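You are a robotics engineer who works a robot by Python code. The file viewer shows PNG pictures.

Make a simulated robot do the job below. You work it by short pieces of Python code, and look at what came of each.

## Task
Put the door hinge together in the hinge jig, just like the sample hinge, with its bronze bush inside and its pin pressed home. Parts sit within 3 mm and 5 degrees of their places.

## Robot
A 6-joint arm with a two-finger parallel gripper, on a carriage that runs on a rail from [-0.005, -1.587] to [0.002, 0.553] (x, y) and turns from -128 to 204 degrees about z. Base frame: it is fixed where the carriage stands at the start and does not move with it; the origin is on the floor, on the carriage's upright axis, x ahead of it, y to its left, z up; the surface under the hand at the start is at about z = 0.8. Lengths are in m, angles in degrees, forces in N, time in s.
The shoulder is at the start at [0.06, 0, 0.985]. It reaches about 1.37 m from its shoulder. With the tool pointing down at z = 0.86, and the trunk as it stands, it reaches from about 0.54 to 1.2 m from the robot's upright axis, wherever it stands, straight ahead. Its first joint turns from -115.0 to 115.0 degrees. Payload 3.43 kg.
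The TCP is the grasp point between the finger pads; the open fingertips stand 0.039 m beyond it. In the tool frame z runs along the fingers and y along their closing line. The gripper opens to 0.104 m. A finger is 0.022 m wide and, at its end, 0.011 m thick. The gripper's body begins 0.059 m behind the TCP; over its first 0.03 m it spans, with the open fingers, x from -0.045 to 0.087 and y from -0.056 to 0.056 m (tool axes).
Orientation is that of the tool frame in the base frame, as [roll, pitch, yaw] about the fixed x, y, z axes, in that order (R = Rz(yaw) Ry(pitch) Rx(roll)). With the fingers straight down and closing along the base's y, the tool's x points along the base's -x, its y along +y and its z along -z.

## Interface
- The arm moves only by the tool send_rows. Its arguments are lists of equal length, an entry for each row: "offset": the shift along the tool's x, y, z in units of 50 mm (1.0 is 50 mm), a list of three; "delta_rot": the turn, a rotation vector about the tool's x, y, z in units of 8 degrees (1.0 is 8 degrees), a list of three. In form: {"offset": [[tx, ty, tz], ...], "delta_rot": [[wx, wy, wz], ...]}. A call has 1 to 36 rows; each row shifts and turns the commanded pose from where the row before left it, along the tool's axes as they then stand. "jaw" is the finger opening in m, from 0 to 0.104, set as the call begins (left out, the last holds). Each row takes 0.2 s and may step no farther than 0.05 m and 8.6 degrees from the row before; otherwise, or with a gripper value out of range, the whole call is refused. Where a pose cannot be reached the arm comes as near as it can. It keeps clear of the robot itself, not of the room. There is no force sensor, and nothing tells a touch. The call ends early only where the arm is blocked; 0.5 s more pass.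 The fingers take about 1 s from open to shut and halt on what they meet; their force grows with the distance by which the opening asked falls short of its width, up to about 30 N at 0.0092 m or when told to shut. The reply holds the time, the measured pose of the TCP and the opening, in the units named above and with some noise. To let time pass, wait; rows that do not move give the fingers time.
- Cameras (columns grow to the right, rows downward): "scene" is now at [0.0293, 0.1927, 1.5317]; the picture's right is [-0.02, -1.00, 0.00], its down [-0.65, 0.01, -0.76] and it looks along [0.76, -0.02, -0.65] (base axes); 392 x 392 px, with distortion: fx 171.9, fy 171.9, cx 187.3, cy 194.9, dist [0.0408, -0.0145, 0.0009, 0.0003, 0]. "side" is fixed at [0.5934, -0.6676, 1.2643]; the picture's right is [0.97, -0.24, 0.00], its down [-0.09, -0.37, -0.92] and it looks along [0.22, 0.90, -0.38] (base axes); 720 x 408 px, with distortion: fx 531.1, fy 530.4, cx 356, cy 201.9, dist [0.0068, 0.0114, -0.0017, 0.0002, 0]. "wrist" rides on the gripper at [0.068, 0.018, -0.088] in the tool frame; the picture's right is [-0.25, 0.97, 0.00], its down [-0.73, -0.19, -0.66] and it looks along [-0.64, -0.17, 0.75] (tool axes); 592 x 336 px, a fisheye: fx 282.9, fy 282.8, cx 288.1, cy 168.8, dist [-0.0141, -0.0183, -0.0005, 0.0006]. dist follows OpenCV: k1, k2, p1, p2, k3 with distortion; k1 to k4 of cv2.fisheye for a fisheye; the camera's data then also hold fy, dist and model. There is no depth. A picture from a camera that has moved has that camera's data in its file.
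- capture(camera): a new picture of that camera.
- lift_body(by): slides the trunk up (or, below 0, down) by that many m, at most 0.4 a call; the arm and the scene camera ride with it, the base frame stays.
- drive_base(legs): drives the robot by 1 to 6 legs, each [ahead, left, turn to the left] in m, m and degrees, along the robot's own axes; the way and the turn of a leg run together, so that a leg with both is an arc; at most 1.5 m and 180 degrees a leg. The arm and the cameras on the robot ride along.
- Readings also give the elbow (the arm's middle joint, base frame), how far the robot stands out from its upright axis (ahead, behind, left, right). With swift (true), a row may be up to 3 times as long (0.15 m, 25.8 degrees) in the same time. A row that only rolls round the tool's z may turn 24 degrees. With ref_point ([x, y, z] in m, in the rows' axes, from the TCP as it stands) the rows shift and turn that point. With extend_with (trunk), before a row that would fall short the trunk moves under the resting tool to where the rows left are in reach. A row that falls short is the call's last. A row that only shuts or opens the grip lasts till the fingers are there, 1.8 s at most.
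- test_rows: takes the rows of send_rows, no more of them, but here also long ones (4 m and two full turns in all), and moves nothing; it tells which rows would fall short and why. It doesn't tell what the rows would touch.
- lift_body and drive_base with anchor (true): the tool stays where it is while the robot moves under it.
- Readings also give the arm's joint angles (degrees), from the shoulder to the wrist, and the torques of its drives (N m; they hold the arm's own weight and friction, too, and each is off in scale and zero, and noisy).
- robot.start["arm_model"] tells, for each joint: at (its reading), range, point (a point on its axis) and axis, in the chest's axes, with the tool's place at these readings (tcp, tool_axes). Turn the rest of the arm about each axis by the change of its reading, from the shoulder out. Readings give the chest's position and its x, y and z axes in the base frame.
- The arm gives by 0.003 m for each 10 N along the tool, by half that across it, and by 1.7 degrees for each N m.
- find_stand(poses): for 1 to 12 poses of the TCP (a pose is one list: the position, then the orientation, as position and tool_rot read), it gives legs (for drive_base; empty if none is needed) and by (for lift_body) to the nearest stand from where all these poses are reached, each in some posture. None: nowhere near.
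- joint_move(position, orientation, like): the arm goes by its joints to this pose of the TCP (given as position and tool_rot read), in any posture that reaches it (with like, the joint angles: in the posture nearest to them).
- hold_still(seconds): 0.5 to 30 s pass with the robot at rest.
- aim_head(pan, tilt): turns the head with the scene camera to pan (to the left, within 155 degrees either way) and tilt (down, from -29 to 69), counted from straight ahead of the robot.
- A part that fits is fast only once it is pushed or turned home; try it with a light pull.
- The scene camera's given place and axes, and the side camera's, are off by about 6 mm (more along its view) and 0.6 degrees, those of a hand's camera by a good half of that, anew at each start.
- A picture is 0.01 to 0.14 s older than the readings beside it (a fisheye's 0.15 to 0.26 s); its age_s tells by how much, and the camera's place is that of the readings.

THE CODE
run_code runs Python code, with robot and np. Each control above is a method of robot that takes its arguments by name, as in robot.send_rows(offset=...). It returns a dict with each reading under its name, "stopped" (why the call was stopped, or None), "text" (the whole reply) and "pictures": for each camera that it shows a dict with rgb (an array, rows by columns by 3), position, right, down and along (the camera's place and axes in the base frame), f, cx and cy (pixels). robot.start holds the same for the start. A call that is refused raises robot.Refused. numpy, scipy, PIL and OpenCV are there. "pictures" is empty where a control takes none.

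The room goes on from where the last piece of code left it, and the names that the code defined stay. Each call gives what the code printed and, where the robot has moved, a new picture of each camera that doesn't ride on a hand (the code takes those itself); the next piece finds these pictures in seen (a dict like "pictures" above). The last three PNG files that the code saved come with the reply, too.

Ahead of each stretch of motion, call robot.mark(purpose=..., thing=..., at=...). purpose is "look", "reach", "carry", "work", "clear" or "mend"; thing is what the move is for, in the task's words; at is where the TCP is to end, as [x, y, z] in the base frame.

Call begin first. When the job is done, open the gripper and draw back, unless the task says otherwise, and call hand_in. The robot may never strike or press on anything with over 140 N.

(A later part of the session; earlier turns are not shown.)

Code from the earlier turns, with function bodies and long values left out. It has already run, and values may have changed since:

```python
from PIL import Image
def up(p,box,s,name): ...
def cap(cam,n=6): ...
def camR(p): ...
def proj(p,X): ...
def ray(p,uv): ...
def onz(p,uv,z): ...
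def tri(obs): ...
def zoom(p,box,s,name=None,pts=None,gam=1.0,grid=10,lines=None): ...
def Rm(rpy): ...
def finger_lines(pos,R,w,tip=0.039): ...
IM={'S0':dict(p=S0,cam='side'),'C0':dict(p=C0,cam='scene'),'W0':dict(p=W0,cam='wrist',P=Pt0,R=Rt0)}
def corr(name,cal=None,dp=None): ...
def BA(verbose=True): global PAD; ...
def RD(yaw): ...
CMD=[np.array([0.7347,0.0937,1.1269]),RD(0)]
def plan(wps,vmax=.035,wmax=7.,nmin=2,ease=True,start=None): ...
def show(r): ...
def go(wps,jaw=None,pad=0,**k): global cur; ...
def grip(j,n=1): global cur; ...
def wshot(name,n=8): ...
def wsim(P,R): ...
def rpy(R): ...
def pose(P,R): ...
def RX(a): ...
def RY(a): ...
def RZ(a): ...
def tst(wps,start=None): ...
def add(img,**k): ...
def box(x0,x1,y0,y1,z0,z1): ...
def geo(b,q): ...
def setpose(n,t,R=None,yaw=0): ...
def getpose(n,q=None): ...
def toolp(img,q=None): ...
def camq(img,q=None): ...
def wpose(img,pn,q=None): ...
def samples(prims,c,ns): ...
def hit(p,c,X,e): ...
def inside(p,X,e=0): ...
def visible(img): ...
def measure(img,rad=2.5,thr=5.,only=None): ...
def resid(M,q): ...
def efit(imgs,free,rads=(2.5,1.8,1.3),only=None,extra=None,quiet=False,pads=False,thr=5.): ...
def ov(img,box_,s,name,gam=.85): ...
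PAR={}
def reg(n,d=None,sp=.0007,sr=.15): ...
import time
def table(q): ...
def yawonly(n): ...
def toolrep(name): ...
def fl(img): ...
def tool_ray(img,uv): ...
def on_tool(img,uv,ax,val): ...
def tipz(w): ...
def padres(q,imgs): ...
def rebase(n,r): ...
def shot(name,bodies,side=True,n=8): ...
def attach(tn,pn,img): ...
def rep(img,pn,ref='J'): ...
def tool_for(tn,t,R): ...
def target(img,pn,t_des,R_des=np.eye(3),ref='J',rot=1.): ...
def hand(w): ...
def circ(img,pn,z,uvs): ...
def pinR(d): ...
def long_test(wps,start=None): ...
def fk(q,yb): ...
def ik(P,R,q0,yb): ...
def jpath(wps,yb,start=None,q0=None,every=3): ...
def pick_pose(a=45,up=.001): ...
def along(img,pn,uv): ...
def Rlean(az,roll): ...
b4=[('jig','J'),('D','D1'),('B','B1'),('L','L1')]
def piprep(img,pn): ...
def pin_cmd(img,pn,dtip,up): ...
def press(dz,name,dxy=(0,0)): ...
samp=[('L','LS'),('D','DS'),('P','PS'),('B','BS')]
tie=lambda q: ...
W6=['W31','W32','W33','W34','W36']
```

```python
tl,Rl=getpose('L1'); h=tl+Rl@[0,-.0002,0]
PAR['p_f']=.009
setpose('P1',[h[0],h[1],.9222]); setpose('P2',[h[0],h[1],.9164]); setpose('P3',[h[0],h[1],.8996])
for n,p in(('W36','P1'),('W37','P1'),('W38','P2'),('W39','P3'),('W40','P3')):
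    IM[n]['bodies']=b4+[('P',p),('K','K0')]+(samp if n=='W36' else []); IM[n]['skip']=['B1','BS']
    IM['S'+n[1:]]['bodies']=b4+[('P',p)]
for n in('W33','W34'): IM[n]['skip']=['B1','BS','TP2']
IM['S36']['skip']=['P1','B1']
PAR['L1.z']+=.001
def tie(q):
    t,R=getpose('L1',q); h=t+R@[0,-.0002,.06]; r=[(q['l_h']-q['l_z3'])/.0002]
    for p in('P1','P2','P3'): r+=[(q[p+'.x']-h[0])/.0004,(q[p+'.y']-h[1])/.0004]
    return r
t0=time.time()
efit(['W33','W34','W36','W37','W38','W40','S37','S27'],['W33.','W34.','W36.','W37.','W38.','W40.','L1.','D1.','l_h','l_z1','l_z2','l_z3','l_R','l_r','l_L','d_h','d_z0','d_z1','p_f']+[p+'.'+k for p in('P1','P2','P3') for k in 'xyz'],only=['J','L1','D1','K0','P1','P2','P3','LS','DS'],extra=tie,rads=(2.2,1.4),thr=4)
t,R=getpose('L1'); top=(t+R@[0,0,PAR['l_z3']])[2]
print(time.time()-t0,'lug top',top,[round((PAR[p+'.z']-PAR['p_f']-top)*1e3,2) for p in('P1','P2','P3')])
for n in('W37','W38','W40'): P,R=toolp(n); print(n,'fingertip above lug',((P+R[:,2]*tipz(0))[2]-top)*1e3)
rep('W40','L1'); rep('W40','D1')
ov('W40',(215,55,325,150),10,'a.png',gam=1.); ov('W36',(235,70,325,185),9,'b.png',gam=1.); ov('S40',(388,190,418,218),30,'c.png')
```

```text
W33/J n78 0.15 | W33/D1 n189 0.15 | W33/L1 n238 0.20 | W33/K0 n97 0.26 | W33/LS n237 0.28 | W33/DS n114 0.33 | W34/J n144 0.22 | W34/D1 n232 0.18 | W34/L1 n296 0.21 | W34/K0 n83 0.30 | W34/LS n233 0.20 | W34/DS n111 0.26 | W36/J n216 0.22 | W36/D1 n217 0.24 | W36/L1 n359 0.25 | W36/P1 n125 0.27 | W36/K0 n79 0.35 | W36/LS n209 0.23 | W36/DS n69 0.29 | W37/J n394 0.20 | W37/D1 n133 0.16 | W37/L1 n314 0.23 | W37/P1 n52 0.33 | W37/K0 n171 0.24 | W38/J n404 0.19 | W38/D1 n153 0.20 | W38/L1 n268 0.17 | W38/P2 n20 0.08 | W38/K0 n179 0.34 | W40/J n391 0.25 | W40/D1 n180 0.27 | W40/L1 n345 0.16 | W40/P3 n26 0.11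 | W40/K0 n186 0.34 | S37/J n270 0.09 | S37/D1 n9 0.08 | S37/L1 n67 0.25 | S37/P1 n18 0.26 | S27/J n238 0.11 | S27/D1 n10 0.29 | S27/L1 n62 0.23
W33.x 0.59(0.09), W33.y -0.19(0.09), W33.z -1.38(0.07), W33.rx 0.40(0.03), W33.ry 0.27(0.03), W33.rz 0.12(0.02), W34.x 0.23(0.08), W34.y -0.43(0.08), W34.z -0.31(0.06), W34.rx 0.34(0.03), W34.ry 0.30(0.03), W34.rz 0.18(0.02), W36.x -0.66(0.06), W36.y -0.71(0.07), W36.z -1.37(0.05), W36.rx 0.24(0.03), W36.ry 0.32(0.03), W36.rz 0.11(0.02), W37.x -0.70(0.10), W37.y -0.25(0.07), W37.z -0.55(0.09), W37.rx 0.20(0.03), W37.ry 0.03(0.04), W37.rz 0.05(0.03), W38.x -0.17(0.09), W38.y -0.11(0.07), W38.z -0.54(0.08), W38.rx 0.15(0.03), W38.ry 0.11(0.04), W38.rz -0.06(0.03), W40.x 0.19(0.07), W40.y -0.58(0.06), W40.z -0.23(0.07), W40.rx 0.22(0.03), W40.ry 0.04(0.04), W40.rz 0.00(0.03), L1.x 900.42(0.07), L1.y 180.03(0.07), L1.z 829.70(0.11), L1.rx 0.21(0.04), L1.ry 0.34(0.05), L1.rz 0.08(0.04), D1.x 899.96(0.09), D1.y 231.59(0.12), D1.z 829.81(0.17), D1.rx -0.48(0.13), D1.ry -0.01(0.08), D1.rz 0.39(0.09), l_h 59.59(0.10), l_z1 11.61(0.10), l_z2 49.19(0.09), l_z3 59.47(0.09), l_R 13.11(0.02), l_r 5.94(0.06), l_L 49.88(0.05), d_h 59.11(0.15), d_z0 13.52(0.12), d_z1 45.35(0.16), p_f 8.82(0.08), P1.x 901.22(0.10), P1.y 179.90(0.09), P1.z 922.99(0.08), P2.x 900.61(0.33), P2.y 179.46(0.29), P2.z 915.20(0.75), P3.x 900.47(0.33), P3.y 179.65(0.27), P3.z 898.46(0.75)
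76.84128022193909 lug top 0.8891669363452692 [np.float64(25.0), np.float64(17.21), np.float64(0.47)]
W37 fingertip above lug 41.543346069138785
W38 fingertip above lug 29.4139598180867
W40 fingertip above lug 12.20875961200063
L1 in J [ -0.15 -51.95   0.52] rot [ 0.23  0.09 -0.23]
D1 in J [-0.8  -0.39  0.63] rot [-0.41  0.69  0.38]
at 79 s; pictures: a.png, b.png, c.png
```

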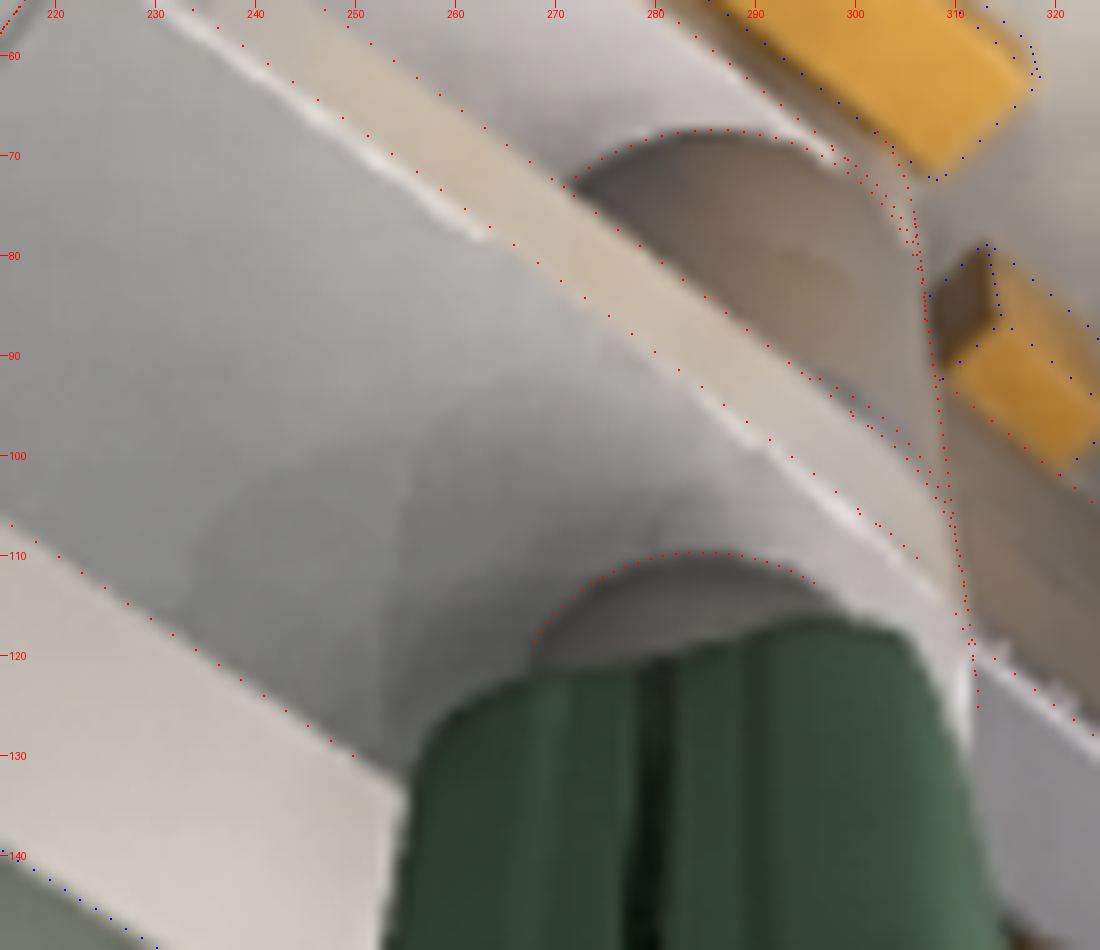

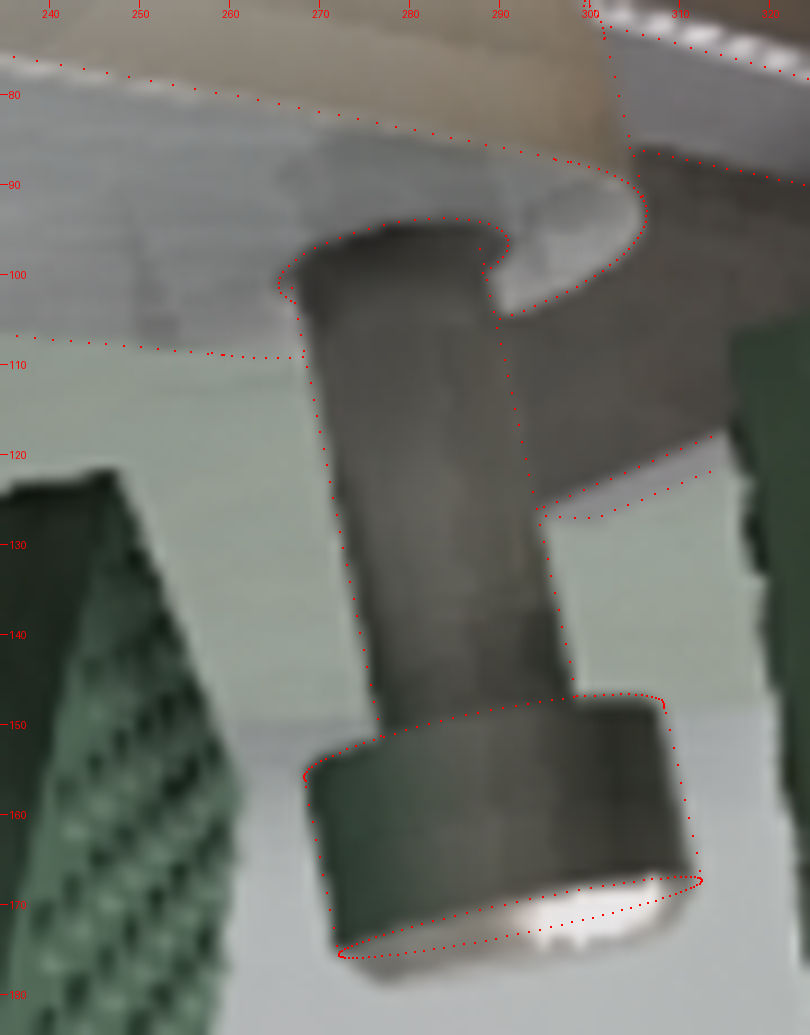

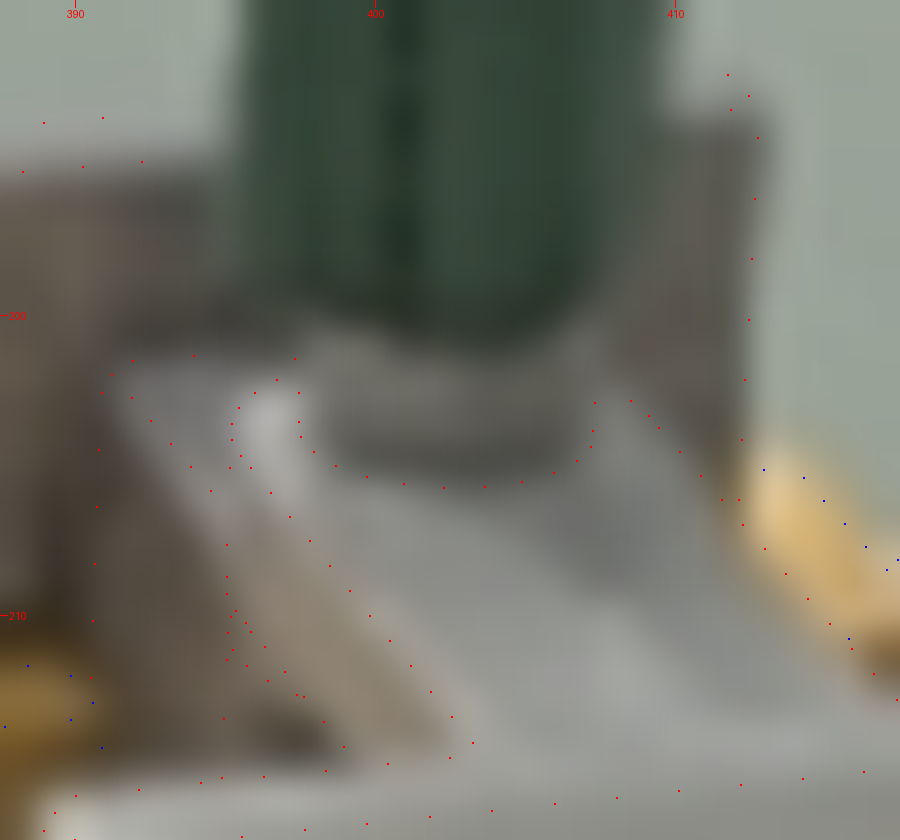

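```python
robot.mark(purpose='clear',thing='hinge pin',at=[.86,.16,1.06])
go([(CMD[0]+[0,0,.036],CMD[1])],vmax=.018,ease=False)
go([(CMD[0]+[0,0,.03],CMD[1])],jaw=.104,vmax=.015,ease=False,pad=3)
shot('W41',b4+[('P','P3'),('K','K0')],n=16); IM['W41']['skip']=['B1']; IM['S41']['skip']=['B1']
efit(['W41'],['W41.'],only=['J','L1','D1','K0'],rads=(4,2,1.4),quiet=True)
efit(['W41','S41','W40'],['W41.','P3.x','P3.y','P3.z'],only=['J','L1','D1','K0','P3'],extra=tie,rads=(2,1.4),thr=4)
print('gap',(PAR['P3.z']-PAR['p_f']-top)*1e3)
ov('W41',(190,10,400,160),5,'a.png',gam=1.)
S41=IM['S41']['p']; im=Image.new('RGB',(1200,700)); im.paste(zoom(S41,(378,185,428,243),12),(0,0)); im.paste(zoom(S41,(480,160,530,218),12),(600,0)); im.save('b.png')
```

```text
t 79.9 pos [0.8994, 0.1801, 0.9408] rot [179.9, -0.3, -125.3] w 0.0002 stopped None
  joints [-15.8, 44.4, 0.0, 90.5, 0.0, 45.4, -38.8] torq [-4.95, -61.7, 0.51, -11.1, 0.3, -0.21, 0.45]
  rows 3 err mm [ 1.9  3.5 -1.6] deg [-0.19  0.25 -0.3 ]
t 81.1 pos [0.9001, 0.1796, 0.97] rot [179.9, -0.3, -125.3] w 0.104 stopped None
  joints [-15.8, 42.8, 0.0, 89.6, 0.0, 47.8, -38.8] torq [-5.62, -59.84, 0.08, -11.8, 0.39, -0.32, 0.43]
  rows 6 err mm [ 2.6  3.  -2.4] deg [-0.19  0.25 -0.3 ]
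W41 tool from cam [0.8992 0.1797 0.9718] vs cmd mm [ 1.7  3.2 -0.6] [-0.03  0.18 -0.23]
W41/J n452 0.18 | W41/D1 n176 0.21 | W41/L1 n283 0.21 | W41/K0 n77 0.35
W41/J n451 0.18 | W41/D1 n176 0.21 | W41/L1 n291 0.21 | W41/P3 n84 0.17 | W41/K0 n77 0.33 | S41/J n267 0.09 | S41/D1 n9 0.09 | S41/L1 n60 0.26 | S41/P3 n17 0.23 | S41/K0 n31 0.28 | W40/J n394 0.25 | W40/D1 n183 0.25 | W40/L1 n349 0.16 | W40/P3 n26 0.11 | W40/K0 n186 0.34
W41.x -0.69(0.10), W41.y -0.42(0.07), W41.z -0.16(0.09), W41.rx 0.21(0.03), W41.ry -0.02(0.04), W41.rz 0.10(0.03), P3.x 900.47(0.14), P3.y 179.64(0.13), P3.z 898.62(0.33)
gap 0.6264931082171632
at 81 s; pictures: scene, side, a.png, b.png
```

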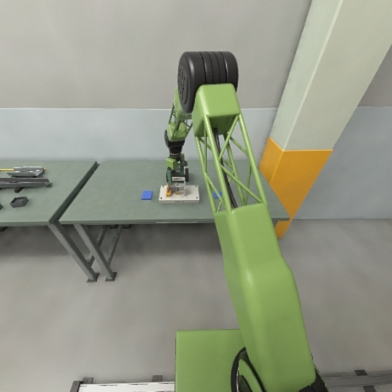

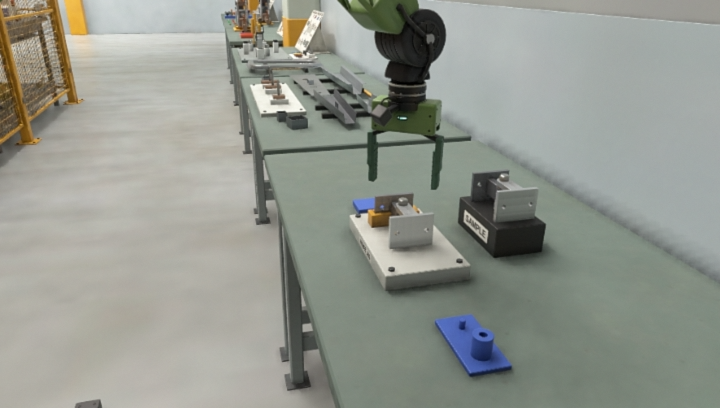

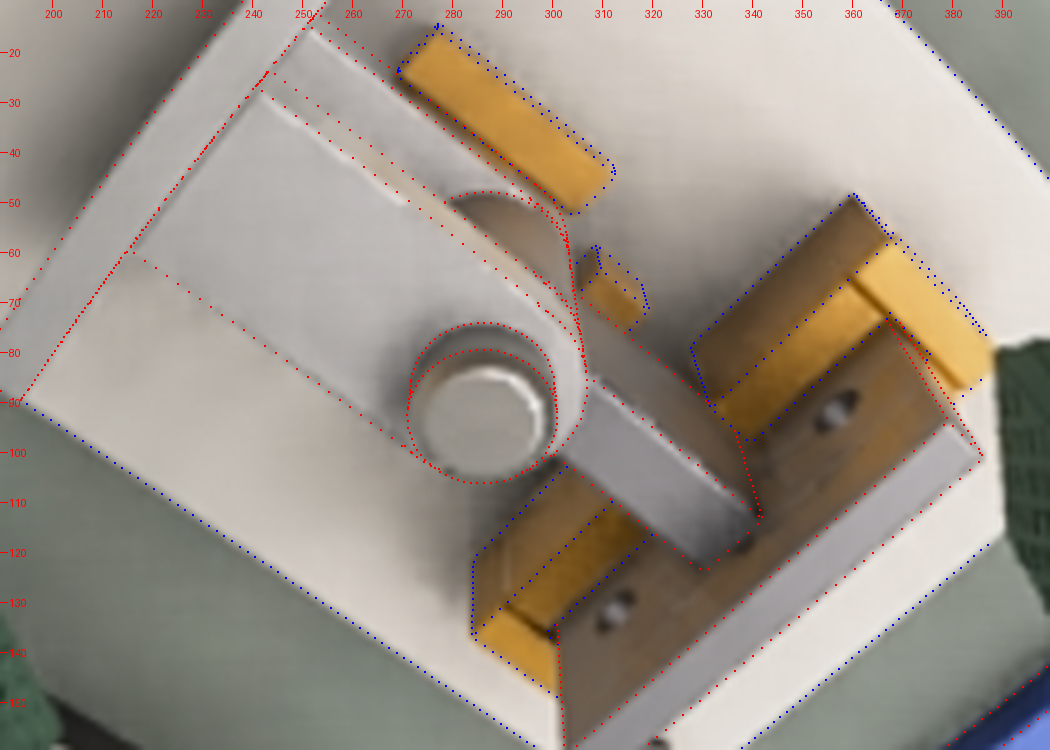

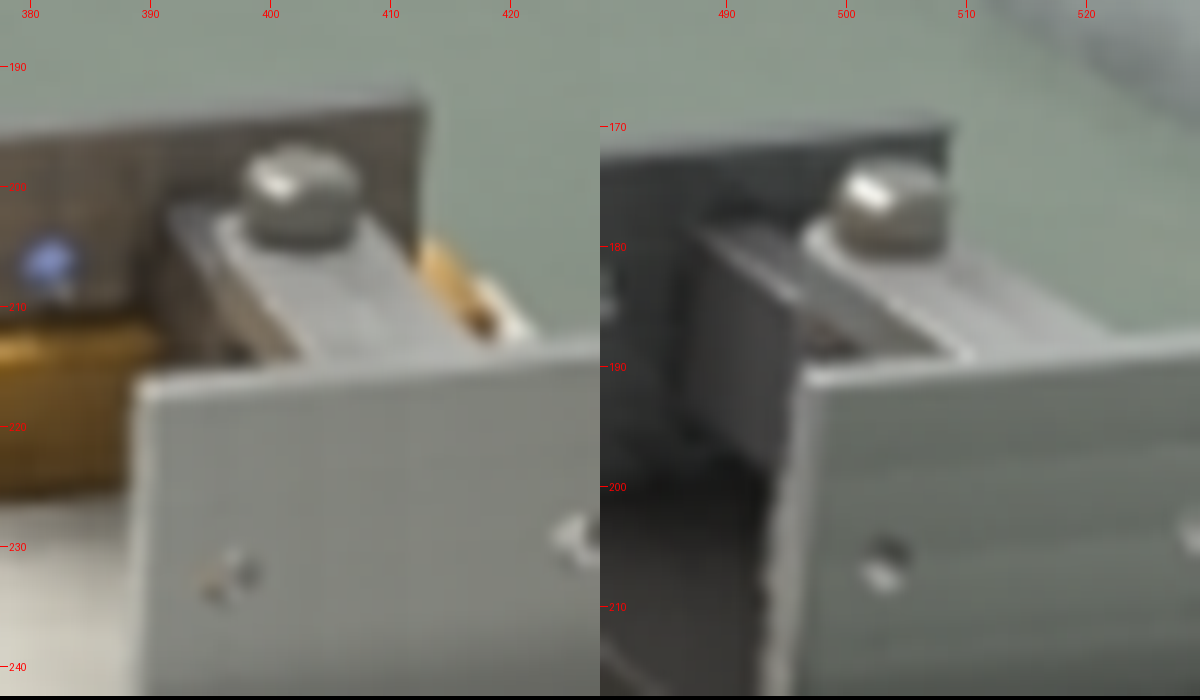

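```python
robot.mark(purpose='clear',thing='door hinge',at=[.83,.13,1.08])
go([(CMD[0]+[-.07,-.05,.11],CMD[1])])
SF=cap('side',12); IM['SF']=dict(p=SF,cam='side',bodies=b4+[('P','P3'),('K','K0'),('H','H0')]+samp)
zoom(SF,(335,150,560,390),4,'a.png',grid=0)
```

```text
t 82.8 pos [0.8286, 0.1306, 1.0793] rot [179.9, -0.2, -125.3] w 0.104 stopped None
  joints [-13.9, 32.0, 0.0, 96.8, 0.0, 51.4, -40.8] torq [-5.72, -51.4, -0.13, -12.3, 0.33, -0.14, 0.36]
  rows 6 err mm [ 1.1  4.  -3.1] deg [-0.11  0.2  -0.3 ]
at 83 s; pictures: scene, side, a.png
```

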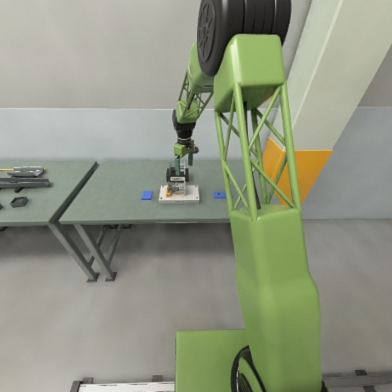

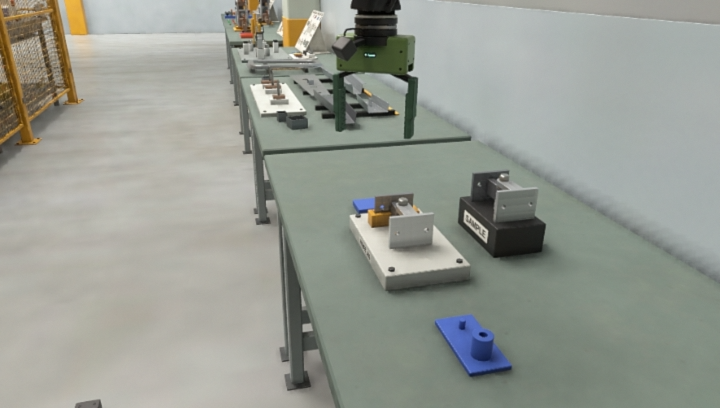

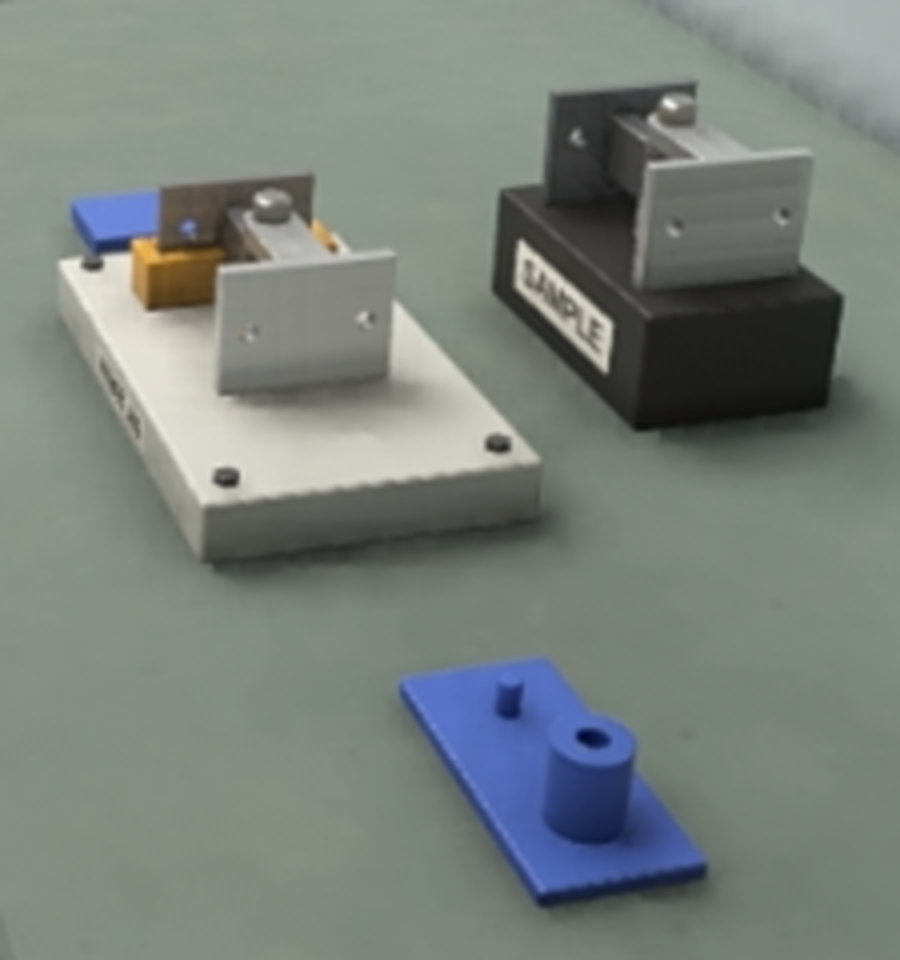

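Request:
hand_in()

```text
Handed in.
```

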